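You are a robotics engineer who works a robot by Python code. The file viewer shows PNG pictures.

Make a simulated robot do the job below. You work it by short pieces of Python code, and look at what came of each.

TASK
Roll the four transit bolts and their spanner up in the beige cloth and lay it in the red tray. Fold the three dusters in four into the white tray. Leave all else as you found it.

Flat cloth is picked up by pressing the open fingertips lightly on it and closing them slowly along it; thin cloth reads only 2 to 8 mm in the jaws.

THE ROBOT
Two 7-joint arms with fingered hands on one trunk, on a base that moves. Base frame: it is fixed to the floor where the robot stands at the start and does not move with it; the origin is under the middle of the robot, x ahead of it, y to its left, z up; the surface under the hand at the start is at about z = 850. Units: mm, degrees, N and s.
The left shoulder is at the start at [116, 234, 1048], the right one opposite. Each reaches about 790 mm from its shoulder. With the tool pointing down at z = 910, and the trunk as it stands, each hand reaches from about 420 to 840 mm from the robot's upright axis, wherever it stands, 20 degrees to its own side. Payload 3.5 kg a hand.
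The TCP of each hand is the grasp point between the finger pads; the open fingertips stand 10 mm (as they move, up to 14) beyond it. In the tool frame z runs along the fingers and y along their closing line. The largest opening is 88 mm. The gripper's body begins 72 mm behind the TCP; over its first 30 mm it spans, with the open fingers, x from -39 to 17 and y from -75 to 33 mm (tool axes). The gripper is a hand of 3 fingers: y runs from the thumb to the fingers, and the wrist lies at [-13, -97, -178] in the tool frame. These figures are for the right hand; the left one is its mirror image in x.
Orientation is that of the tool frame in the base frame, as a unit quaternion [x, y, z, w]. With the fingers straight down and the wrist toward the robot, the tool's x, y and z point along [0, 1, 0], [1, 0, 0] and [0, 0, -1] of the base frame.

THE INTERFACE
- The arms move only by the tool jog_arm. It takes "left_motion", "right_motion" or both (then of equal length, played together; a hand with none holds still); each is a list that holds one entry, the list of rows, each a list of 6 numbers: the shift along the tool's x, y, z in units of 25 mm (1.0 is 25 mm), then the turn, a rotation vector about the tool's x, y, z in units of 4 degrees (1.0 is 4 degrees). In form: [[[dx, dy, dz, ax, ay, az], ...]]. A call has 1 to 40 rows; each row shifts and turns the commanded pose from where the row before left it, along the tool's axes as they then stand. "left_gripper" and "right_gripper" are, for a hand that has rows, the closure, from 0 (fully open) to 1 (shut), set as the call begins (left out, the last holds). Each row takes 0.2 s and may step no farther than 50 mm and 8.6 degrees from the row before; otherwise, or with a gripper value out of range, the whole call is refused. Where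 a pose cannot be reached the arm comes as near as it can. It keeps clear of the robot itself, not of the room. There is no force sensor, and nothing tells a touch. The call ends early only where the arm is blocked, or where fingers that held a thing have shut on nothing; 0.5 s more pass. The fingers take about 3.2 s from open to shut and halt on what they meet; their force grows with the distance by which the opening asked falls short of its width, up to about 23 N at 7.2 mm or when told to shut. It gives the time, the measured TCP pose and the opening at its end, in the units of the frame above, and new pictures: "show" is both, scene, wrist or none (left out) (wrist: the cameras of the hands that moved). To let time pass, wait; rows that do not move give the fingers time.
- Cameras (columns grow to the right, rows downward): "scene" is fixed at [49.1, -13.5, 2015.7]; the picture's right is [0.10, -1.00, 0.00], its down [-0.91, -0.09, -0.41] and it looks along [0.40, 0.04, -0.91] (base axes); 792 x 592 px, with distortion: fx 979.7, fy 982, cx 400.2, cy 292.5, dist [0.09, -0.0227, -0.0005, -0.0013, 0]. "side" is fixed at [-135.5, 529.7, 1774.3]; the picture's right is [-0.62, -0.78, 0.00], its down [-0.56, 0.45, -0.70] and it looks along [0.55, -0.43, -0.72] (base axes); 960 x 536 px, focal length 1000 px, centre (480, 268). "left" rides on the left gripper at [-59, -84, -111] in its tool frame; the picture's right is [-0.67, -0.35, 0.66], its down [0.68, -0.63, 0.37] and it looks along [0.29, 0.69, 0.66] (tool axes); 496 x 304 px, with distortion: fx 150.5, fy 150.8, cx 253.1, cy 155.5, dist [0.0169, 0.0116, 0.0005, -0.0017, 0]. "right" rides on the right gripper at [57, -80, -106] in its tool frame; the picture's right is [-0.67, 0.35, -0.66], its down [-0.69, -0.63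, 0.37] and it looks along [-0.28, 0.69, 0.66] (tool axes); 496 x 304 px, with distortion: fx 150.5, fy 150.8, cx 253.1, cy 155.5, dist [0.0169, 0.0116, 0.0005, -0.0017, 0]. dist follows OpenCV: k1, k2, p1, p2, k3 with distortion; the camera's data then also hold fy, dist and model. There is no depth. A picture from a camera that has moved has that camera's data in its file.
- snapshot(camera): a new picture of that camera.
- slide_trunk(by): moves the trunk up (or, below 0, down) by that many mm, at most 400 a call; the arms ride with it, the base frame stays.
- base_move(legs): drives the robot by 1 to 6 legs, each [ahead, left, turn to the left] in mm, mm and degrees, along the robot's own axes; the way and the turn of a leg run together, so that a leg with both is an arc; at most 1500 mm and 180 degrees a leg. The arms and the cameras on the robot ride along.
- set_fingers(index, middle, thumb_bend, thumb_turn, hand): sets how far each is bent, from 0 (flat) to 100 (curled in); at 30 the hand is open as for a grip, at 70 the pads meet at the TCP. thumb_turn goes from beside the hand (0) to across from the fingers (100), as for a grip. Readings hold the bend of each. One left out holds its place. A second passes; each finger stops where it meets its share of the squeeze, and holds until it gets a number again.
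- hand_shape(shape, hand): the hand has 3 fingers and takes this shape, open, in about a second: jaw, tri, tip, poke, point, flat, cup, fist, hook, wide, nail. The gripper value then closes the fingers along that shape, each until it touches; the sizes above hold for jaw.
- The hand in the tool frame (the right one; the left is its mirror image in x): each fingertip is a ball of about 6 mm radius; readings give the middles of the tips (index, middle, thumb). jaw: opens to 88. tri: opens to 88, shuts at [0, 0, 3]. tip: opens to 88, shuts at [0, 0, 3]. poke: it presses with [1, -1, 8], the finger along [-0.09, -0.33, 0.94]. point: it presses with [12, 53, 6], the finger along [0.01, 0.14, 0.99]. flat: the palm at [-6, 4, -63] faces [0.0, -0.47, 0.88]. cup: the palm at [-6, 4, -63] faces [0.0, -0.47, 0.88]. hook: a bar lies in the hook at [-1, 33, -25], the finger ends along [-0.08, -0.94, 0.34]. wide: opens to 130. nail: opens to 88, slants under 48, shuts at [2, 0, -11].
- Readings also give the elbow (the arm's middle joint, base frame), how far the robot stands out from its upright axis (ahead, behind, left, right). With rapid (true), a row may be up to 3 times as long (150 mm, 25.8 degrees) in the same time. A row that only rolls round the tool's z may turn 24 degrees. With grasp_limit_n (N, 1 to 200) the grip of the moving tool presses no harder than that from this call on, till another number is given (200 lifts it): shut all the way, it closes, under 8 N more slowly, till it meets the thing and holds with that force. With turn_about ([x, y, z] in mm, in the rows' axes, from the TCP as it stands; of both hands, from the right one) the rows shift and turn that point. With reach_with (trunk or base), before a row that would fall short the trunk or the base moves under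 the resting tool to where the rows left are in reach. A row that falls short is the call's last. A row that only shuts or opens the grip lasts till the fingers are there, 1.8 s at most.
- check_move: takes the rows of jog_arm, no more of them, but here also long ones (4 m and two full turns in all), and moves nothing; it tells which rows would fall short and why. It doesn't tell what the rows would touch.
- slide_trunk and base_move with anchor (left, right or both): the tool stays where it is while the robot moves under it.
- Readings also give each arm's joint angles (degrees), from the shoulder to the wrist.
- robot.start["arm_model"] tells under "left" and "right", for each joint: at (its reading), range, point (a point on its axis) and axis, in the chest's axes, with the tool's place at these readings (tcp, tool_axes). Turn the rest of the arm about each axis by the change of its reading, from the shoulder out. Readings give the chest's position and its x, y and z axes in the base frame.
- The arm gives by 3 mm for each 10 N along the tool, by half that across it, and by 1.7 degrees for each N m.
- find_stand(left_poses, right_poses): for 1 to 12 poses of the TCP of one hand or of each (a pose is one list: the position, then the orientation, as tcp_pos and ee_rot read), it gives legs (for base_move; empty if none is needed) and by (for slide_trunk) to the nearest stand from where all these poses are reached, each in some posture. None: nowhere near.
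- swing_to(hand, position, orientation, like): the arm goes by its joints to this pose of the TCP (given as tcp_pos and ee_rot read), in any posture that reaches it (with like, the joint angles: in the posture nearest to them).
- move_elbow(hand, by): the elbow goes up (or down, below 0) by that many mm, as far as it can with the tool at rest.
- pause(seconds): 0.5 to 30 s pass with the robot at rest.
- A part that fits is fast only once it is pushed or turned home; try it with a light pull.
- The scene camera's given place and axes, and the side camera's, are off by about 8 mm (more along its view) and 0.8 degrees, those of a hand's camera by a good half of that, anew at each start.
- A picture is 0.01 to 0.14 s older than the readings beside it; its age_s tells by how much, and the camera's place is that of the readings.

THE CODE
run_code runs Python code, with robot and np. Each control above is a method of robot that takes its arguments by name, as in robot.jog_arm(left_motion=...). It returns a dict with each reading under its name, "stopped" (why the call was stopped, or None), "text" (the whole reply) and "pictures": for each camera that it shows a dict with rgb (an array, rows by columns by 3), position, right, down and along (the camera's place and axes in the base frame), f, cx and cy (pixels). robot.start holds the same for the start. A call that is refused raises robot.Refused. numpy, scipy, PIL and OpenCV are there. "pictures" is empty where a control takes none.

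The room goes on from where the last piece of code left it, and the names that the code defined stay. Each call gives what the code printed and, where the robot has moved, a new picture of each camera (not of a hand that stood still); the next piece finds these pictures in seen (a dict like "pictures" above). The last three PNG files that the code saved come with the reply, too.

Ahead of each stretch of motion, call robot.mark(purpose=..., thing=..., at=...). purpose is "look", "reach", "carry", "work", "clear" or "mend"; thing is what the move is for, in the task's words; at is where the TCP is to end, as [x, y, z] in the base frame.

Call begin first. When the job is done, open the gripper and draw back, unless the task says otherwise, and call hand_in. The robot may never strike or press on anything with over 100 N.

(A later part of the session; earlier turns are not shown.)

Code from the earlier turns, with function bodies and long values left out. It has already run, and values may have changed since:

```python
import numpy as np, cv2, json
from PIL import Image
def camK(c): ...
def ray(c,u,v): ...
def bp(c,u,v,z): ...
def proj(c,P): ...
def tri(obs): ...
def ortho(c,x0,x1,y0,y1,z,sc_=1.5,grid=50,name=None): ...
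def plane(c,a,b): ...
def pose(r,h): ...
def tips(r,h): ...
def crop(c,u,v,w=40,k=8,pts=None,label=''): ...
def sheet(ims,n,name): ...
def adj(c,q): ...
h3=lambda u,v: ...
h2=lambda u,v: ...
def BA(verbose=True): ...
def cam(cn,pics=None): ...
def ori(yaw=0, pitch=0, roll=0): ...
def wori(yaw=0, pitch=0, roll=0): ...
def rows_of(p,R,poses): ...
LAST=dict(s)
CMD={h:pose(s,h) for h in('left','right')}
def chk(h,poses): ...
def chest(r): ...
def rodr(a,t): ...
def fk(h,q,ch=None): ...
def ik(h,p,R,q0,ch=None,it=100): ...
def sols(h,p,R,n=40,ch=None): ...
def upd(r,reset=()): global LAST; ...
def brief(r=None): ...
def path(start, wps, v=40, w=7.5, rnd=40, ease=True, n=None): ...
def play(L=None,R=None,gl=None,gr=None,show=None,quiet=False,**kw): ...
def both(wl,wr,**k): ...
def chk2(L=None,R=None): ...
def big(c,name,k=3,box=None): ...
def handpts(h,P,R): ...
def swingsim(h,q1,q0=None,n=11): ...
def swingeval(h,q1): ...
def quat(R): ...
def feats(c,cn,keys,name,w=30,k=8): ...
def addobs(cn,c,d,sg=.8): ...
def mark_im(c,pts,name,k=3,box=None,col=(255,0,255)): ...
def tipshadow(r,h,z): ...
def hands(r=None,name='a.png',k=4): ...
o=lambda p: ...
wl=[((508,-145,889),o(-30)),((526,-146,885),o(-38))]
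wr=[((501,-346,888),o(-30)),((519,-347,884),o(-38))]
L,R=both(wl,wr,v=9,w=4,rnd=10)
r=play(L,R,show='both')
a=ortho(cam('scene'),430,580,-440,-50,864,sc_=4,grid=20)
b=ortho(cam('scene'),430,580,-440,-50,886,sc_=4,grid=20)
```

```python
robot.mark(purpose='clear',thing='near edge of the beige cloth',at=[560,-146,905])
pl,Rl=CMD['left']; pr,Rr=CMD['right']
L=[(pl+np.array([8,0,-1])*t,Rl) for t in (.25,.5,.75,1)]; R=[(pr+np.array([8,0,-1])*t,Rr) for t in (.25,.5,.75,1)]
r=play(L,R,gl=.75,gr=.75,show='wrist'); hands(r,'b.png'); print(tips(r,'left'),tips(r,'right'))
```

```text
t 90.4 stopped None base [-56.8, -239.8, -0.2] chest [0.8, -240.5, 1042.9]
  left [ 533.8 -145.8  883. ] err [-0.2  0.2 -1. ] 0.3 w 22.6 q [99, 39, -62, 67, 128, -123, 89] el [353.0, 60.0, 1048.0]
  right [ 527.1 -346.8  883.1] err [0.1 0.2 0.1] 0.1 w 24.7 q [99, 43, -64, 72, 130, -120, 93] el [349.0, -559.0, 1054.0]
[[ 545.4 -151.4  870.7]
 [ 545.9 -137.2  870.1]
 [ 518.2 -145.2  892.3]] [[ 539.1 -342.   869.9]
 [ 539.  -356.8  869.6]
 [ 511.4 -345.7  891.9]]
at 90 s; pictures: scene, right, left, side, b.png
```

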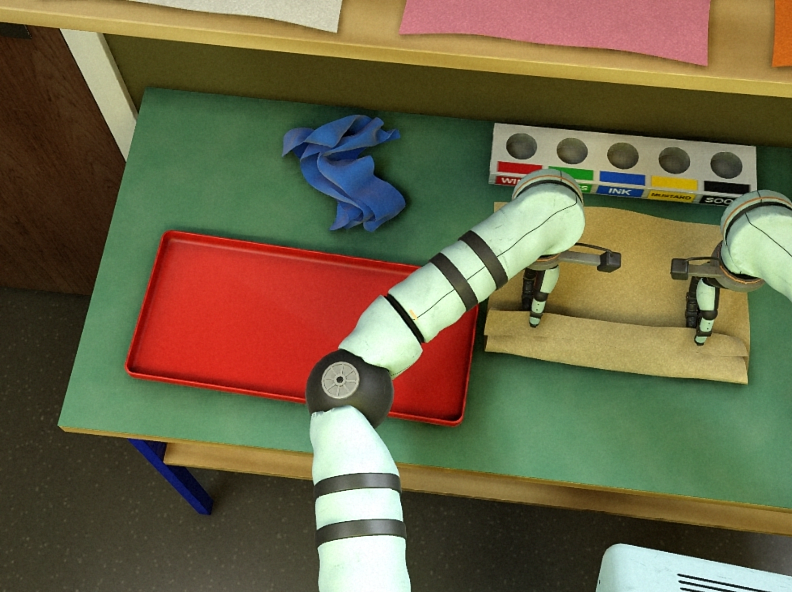

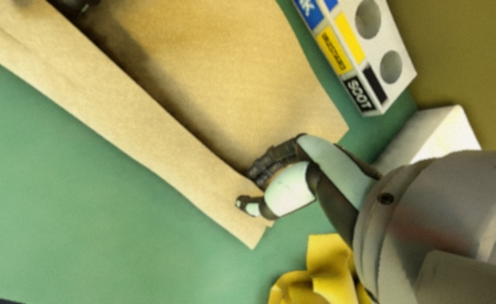

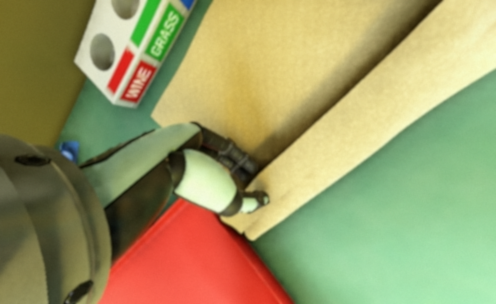

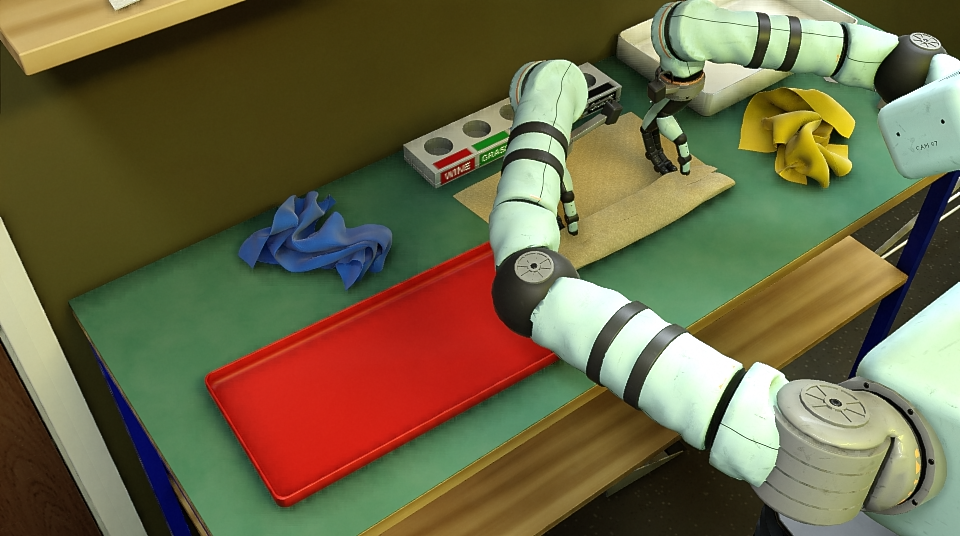

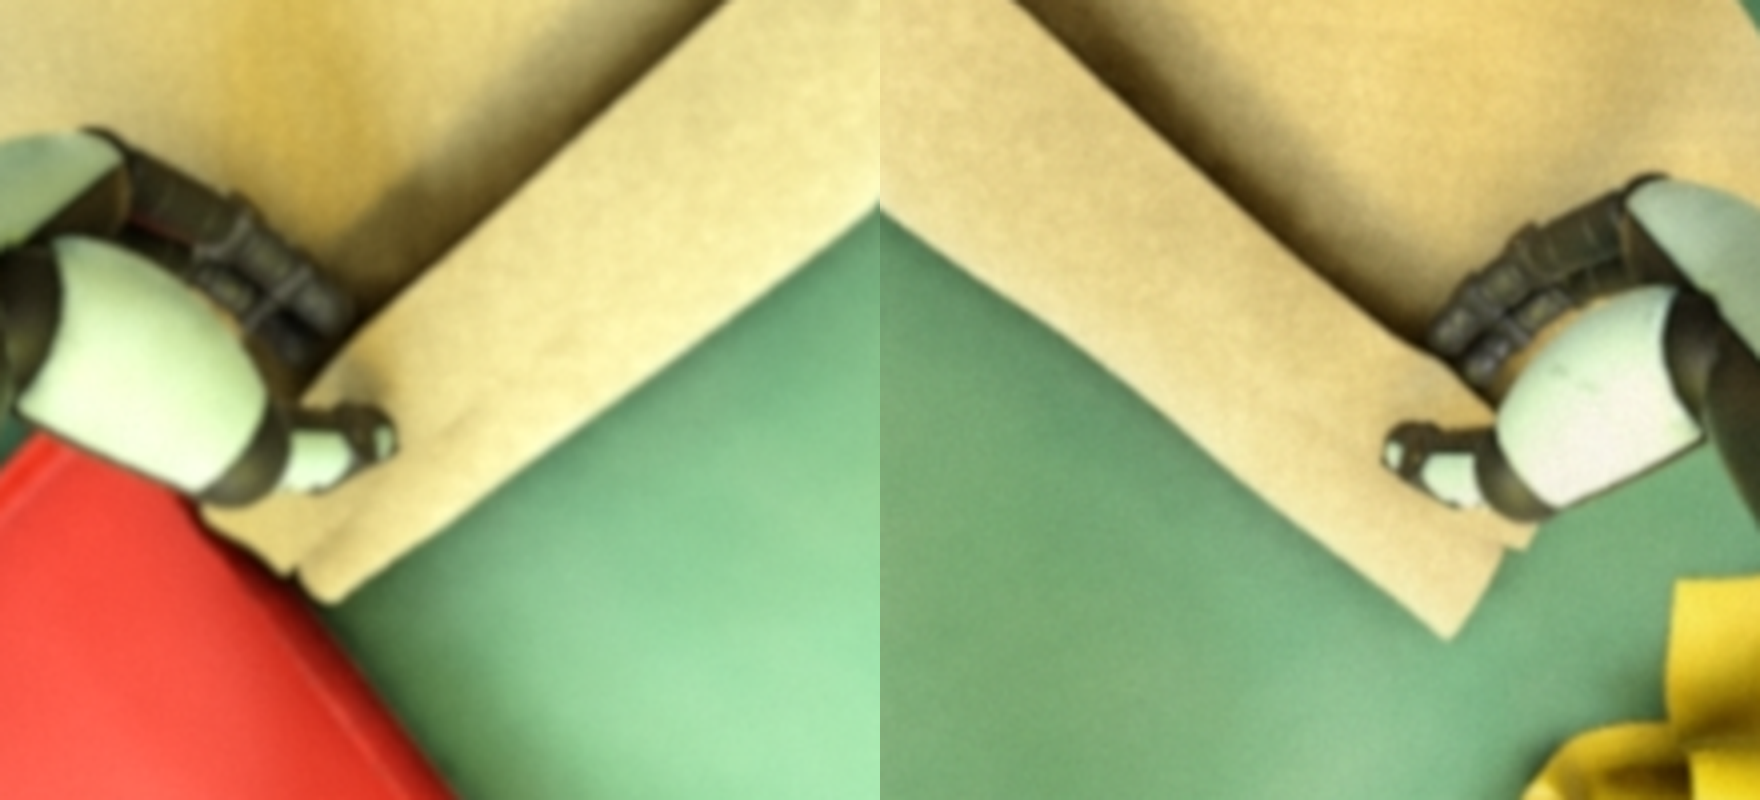

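```python
def at_tip(h,P,R,i=2,r=None):
    t=np.array((r or LAST)[h+'_fingertips']); t=t[i] if i<3 else t[:2].mean(0)
    return (np.array(P,float)-R@t,R)
robot.mark(purpose='work',thing='stroke the hem of the beige cloth down over the bolts',at=[555,-146,865])
W=[(509,888,-18),(509,880,-6),(519,879.5,0),(528,874,3),(534,865,6),(538,861,8)]
wl=[at_tip('left',(x,-146,z-.7),o(p)) for x,z,p in W]; wr=[at_tip('right',(x-11,-335,z),o(p)) for x,z,p in W]
L,R=both(wl,wr,v=6,w=6,rnd=3); print(len(L),chk2(L,R))
r=play(L,R,show='both'); hands(r,'b.png'); print(tips(r,'left'),tips(r,'right'))
big(r['pictures']['scene'],'a.png',4,(460,250,792,450))
```

```text
13 every row is in reach
t 93.8 stopped None base [-56.8, -239.8, -0.2] chest [-2.7, -240.4, 1042.4]
  left [ 553.6 -145.8  868.6] err [-1.9  0.8  3.5] 0.2 w 23.4 q [83, 50, -57, 108, 70, -100, 101] el [321.0, 134.0, 994.0]
  right [ 544.4 -335.3  874.2] err [0.2 0.9 8. ] 0.2 w 20.5 q [88, 51, -62, 110, 74, -103, 110] el [325.0, -614.0, 1015.0]
[[ 570.5 -151.5  868.6]
 [ 571.9 -136.8  868.5]
 [ 536.  -145.   864.7]] [[ 562.2 -330.7  873.6]
 [ 562.2 -345.5  873.6]
 [ 536.7 -334.2  873. ]]
at 94 s; pictures: scene, right, left, side, b.png, a.png
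```

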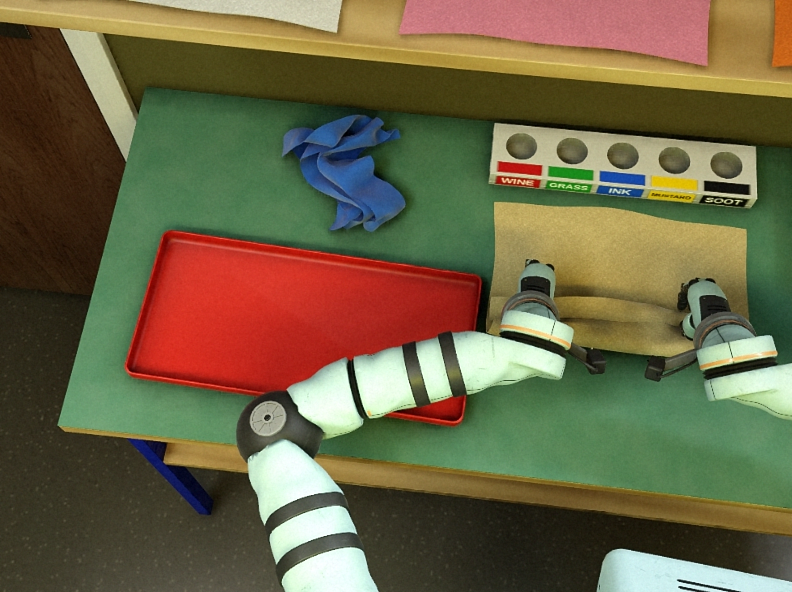

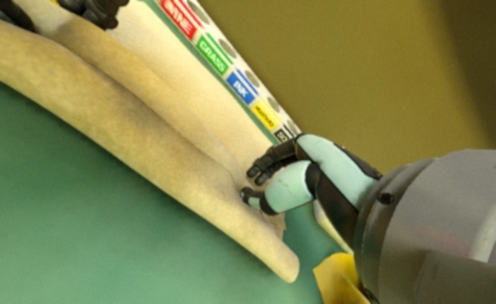

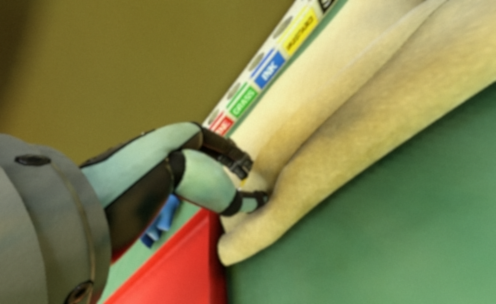

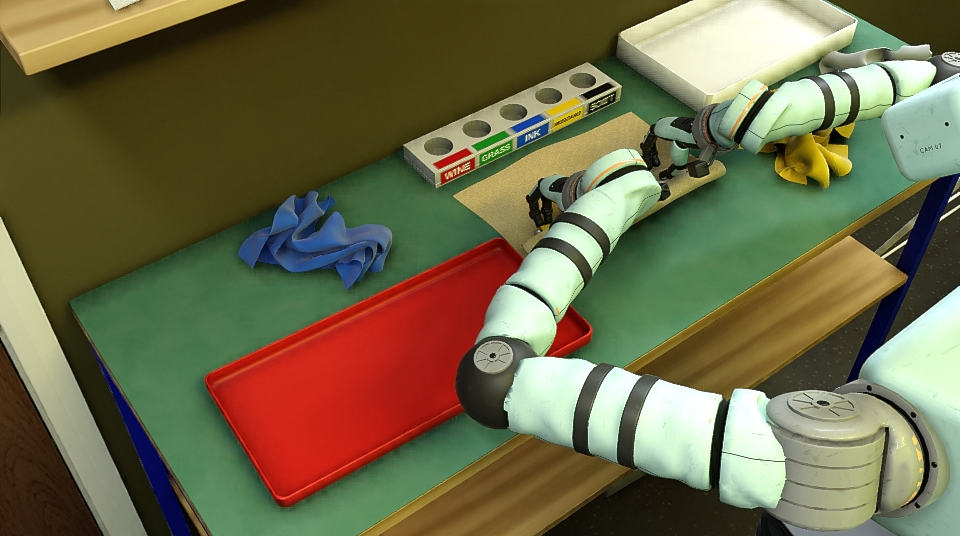

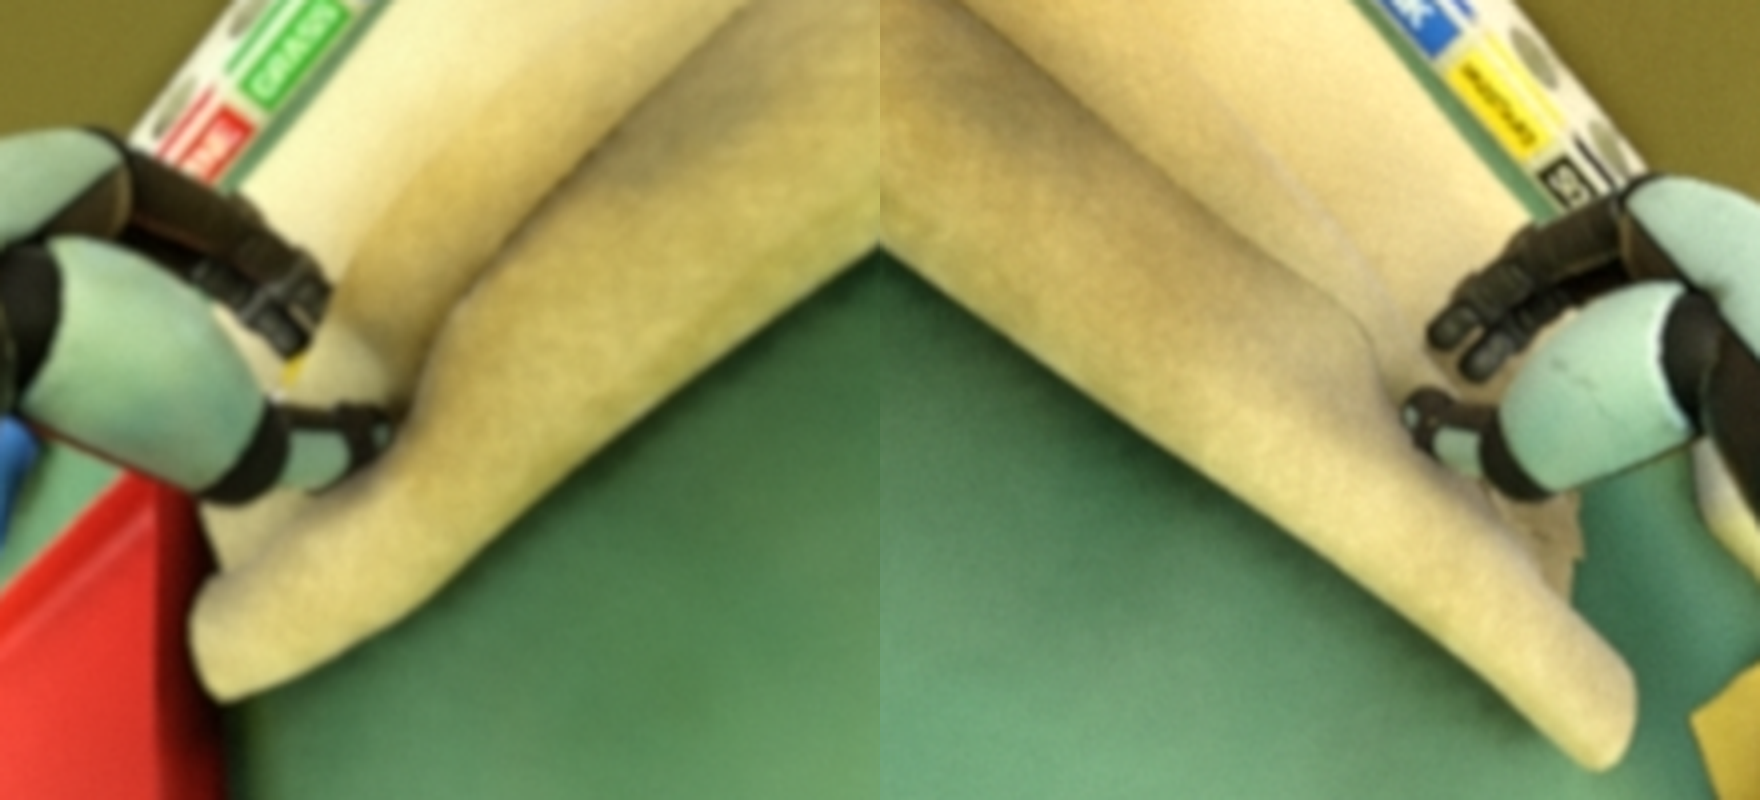

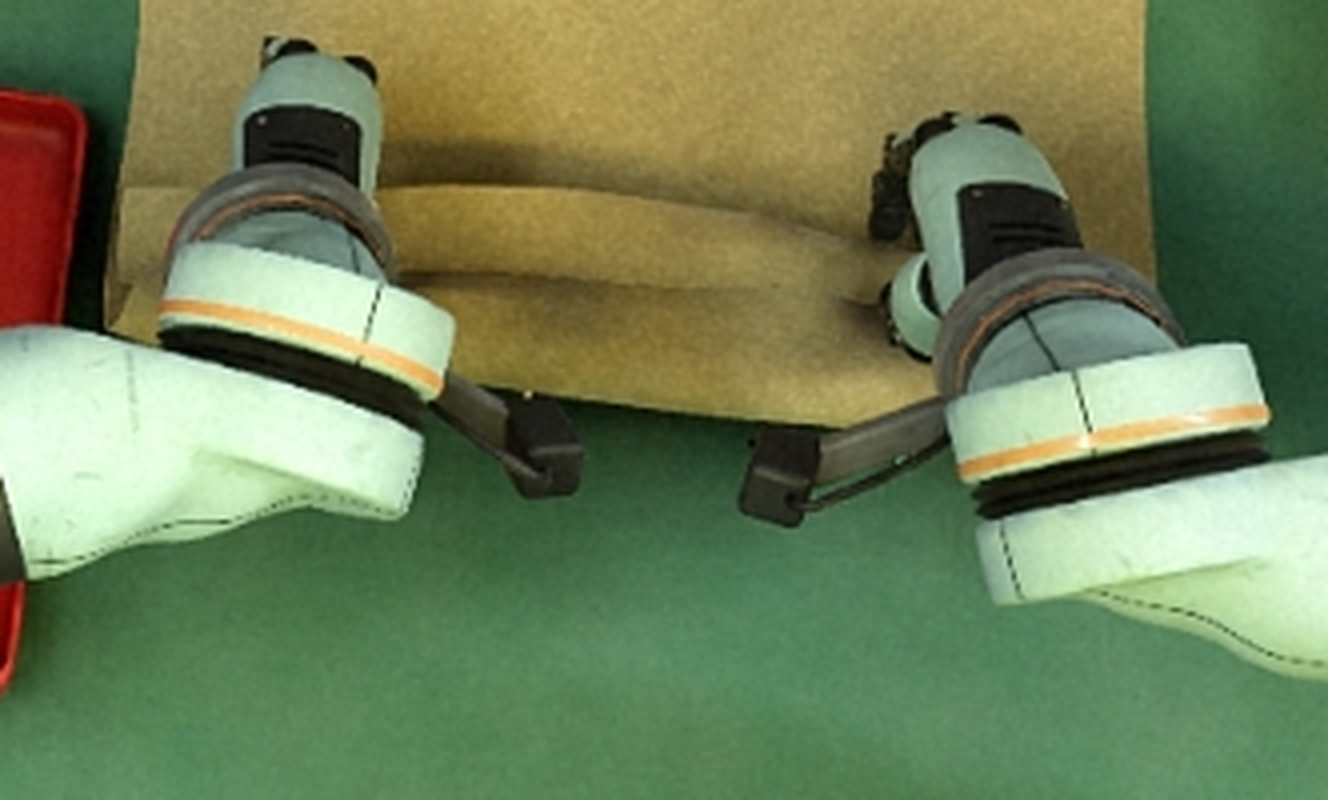

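```python
robot.mark(purpose='reach',thing='far edge of the beige cloth',at=[665,-140,930])
pl,Rl=CMD['left']; pr,Rr=CMD['right']
L,R=both([(pl+[-3,0,45],Rl),((600,-110,950),o(5))],[(pr+[-3,0,45],Rr),((592,-385,950),o(5))],v=20,rnd=20)
r=play(L,R,show='both')
ortho(cam('scene',r['pictures']),430,730,-440,-50,866,sc_=3.5,grid=20,name='a.png');
Image.fromarray(np.vstack([mark_im(r['pictures'][h],None,None,3) for h in('left','right')])).save('b.png')
```

```text
t 96.4 stopped None base [-56.8, -239.8, -0.2] chest [0.8, -240.4, 1041.9]
  left [ 599.6 -108.9  949.6] err [-0.4  1.1 -0.4] 0.2 w 22.9 q [91, 52, -51, 95, 84, -100, 87] el [326.0, 135.0, 1041.0]
  right [ 592.2 -384.6  950.3] err [0.2 0.4 0.3] 0.3 w 23.4 q [94, 56, -55, 98, 86, -101, 93] el [320.0, -626.0, 1055.0]
at 96 s; pictures: scene, right, left, side, a.png, b.png
```

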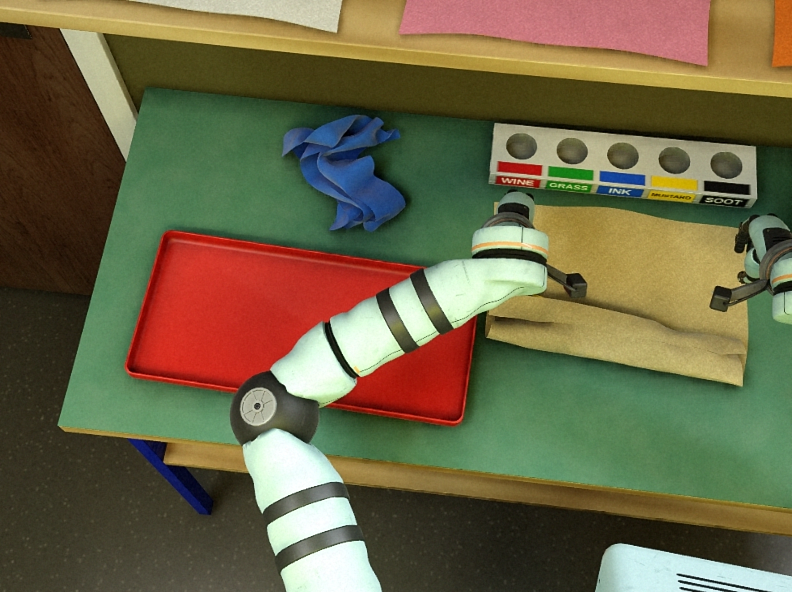

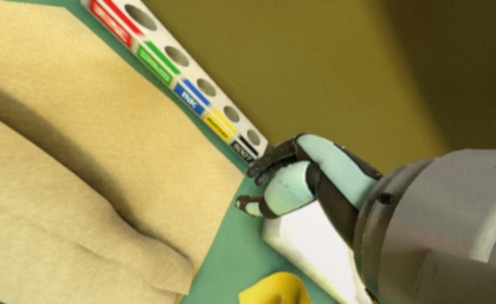

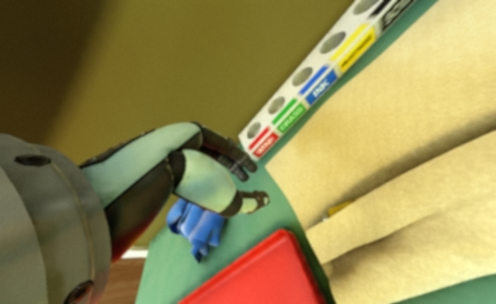

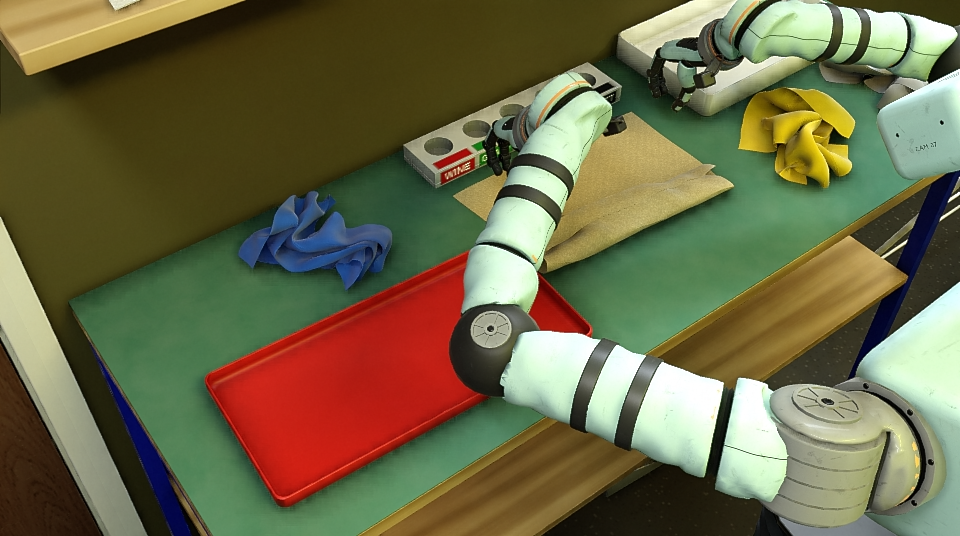

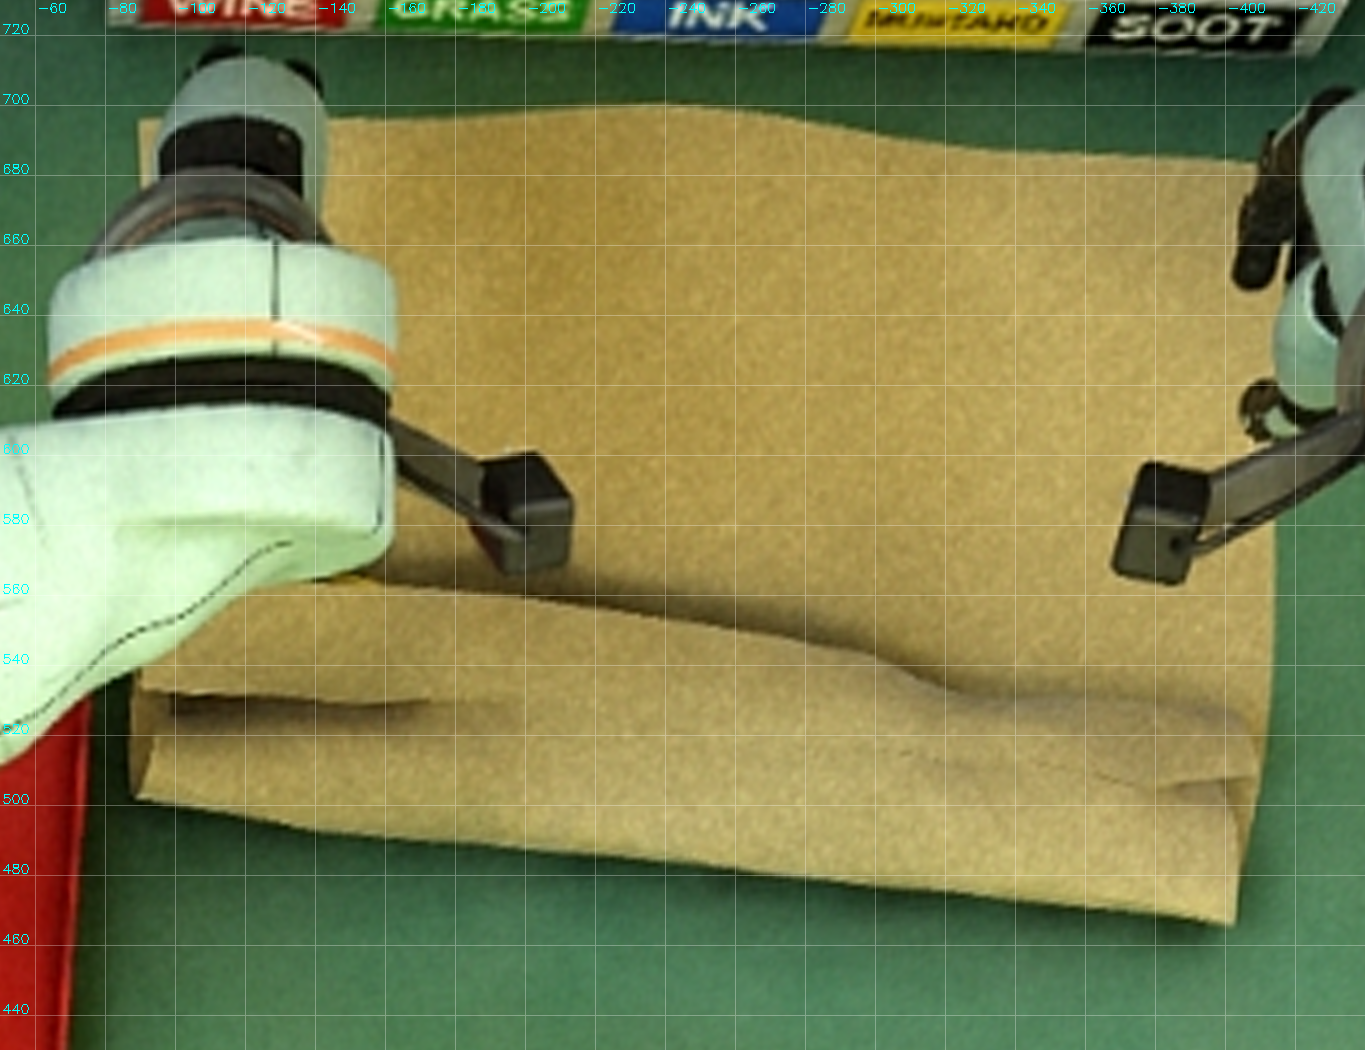

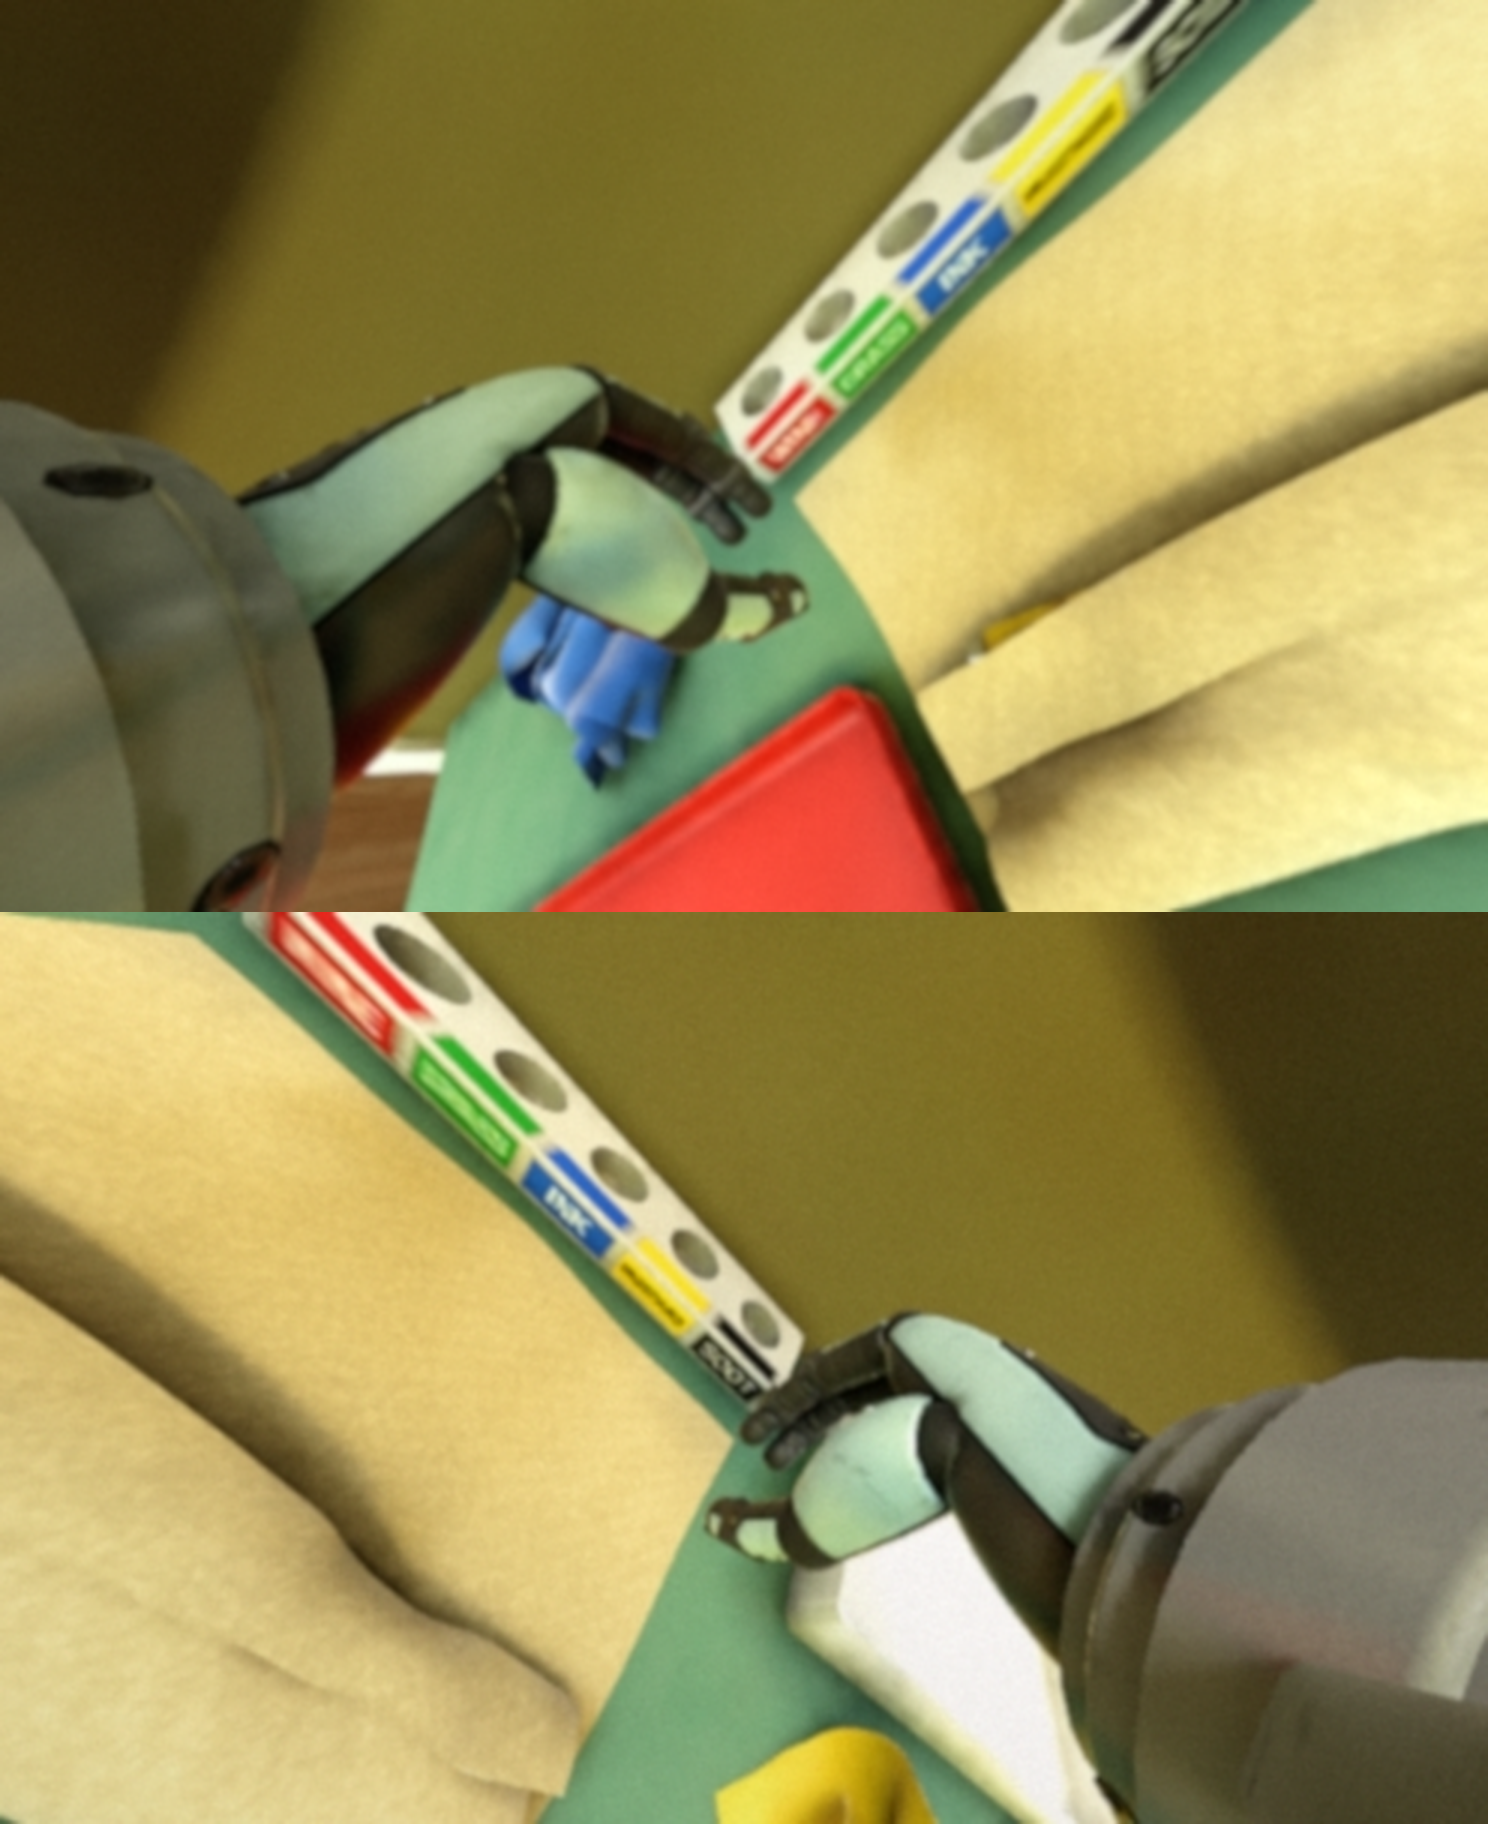

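```python
robot.mark(purpose='mend',thing='squeeze the bolts together under the cloth',at=[531,-147,864])
Rq=ori(-6)
pl=np.array([531,-147,864.]); pr=np.array([508,-322,865.])
L,R=both([(pl+[4,0,60],Rq),(pl+[0,0,36],Rq)],[(pr+[4,-6,60],Rq),(pr+[0,0,36],Rq)],v=14,rnd=20); print(len(L),chk2(L,R))
r=play(L,R,gl=0.11,gr=0.22,show='both')
a=mark_im(cam('left',r['pictures']),tipshadow(r,'left',862),None,4,(170,90,390,290)); b=mark_im(cam('right',r['pictures']),tipshadow(r,'right',862),None,4,(110,90,330,290))
Image.fromarray(np.hstack([a,b])).save('a.png'); print(tips(r,'left'),tips(r,'right'))
```

```text
11 every row is in reach
t 99.1 stopped None base [-56.8, -239.8, -0.2] chest [0.5, -240.3, 1041.9]
  left [ 530.5 -146.4  899.7] err [-0.5  0.6 -0.3] 0.3 w 79.0 q [88, 52, -56, 108, 87, -104, 98] el [324.0, 137.0, 1024.0]
  right [ 507.8 -320.8  900.5] err [-0.2  1.2 -0.5] 0.1 w 69.4 q [96, 51, -65, 111, 93, -113, 122] el [334.0, -601.0, 1055.0]
[[ 574.9 -156.8  896. ]
 [ 575.6 -141.9  897.5]
 [ 484.6 -141.8  896.8]] [[ 547.5 -319.9  897.6]
 [ 546.8 -334.2  898.7]
 [ 466.5 -315.9  897.9]]
at 99 s; pictures: scene, right, left, side, a.png
```

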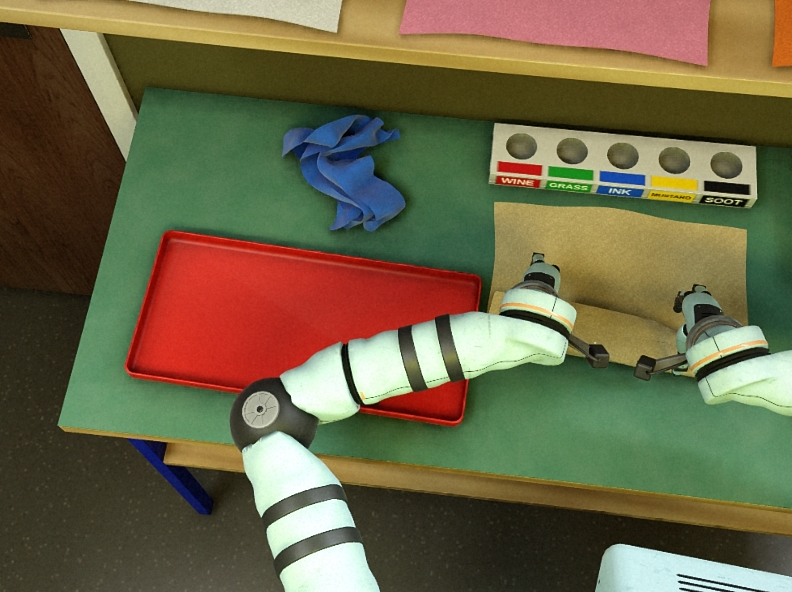

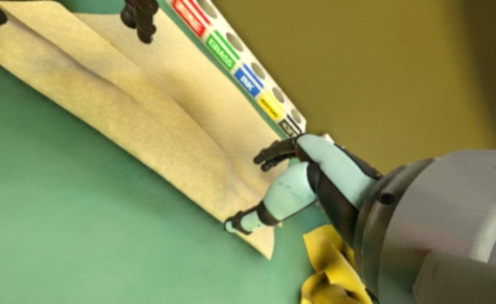

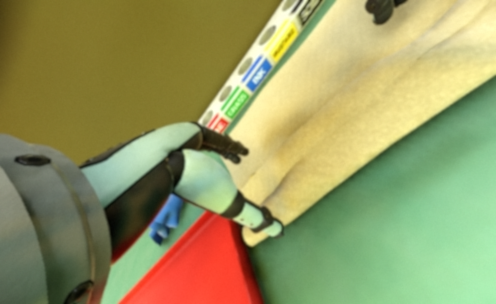

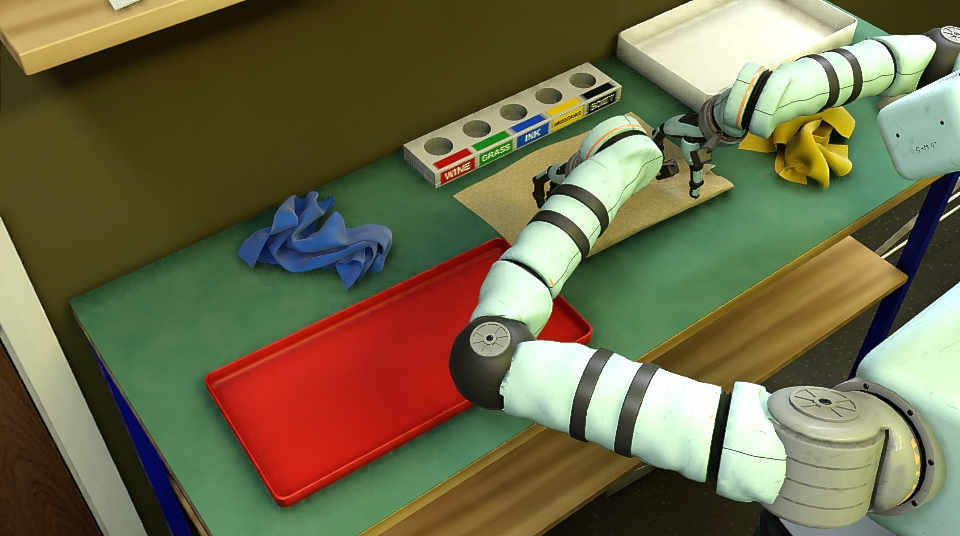

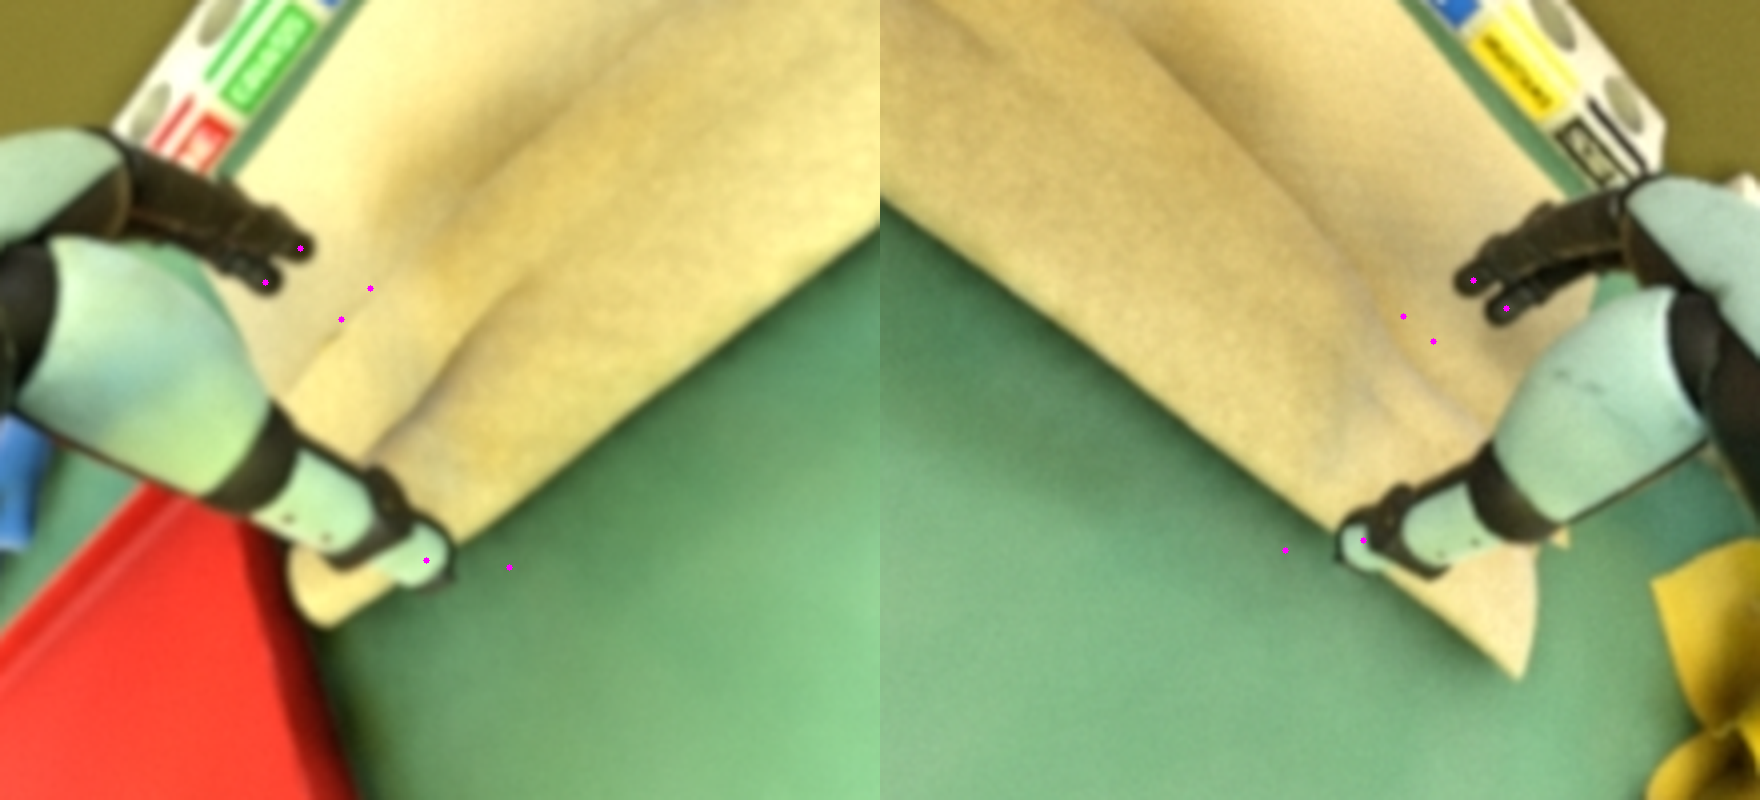

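```python
pl=np.array([533,-147,864.5]); pr=np.array([510,-322,865.])
L,R=both([(pl,Rq)],[(pr,Rq)],v=12); play(L,R,quiet=True)
eq=Rq[:,1]
ts=(.17,.33,.5,.67,.83,1,1,1)
L=[(pl-eq*16*t,Rq) for t in ts]; R=[(pr-eq*6*t,Rq) for t in ts]
r=play(L,R,gl=0.53,gr=0.53,grasp_limit_n=10,show='both'); print(tips(r,'left'),tips(r,'right')); hands(r,'b.png')
big(r['pictures']['scene'],'a.png',4,(460,250,792,450))
```

```text
t 103.1 stopped None base [-56.8, -239.8, -0.2] chest [0.6, -240.4, 1042.6]
  left [ 516.9 -144.5  864. ] err [-0.2  0.8 -0.5] 0.4 w 38.5 q [83, 52, -56, 112, 82, -103, 100] el [317.0, 144.0, 1000.0]
  right [ 504.  -321.   864.8] err [-0.   0.4 -0.2] 0.1 w 39.0 q [92, 50, -66, 112, 87, -112, 122] el [332.0, -602.0, 1030.0]
[[ 542.6 -152.1  860.4]
 [ 542.8 -137.5  861.4]
 [ 490.1 -141.4  861. ]] [[ 529.6 -318.4  860.5]
 [ 528.4 -332.6  861.2]
 [ 475.8 -318.7  862.6]]
at 103 s; pictures: scene, right, left, side, b.png, a.png
```

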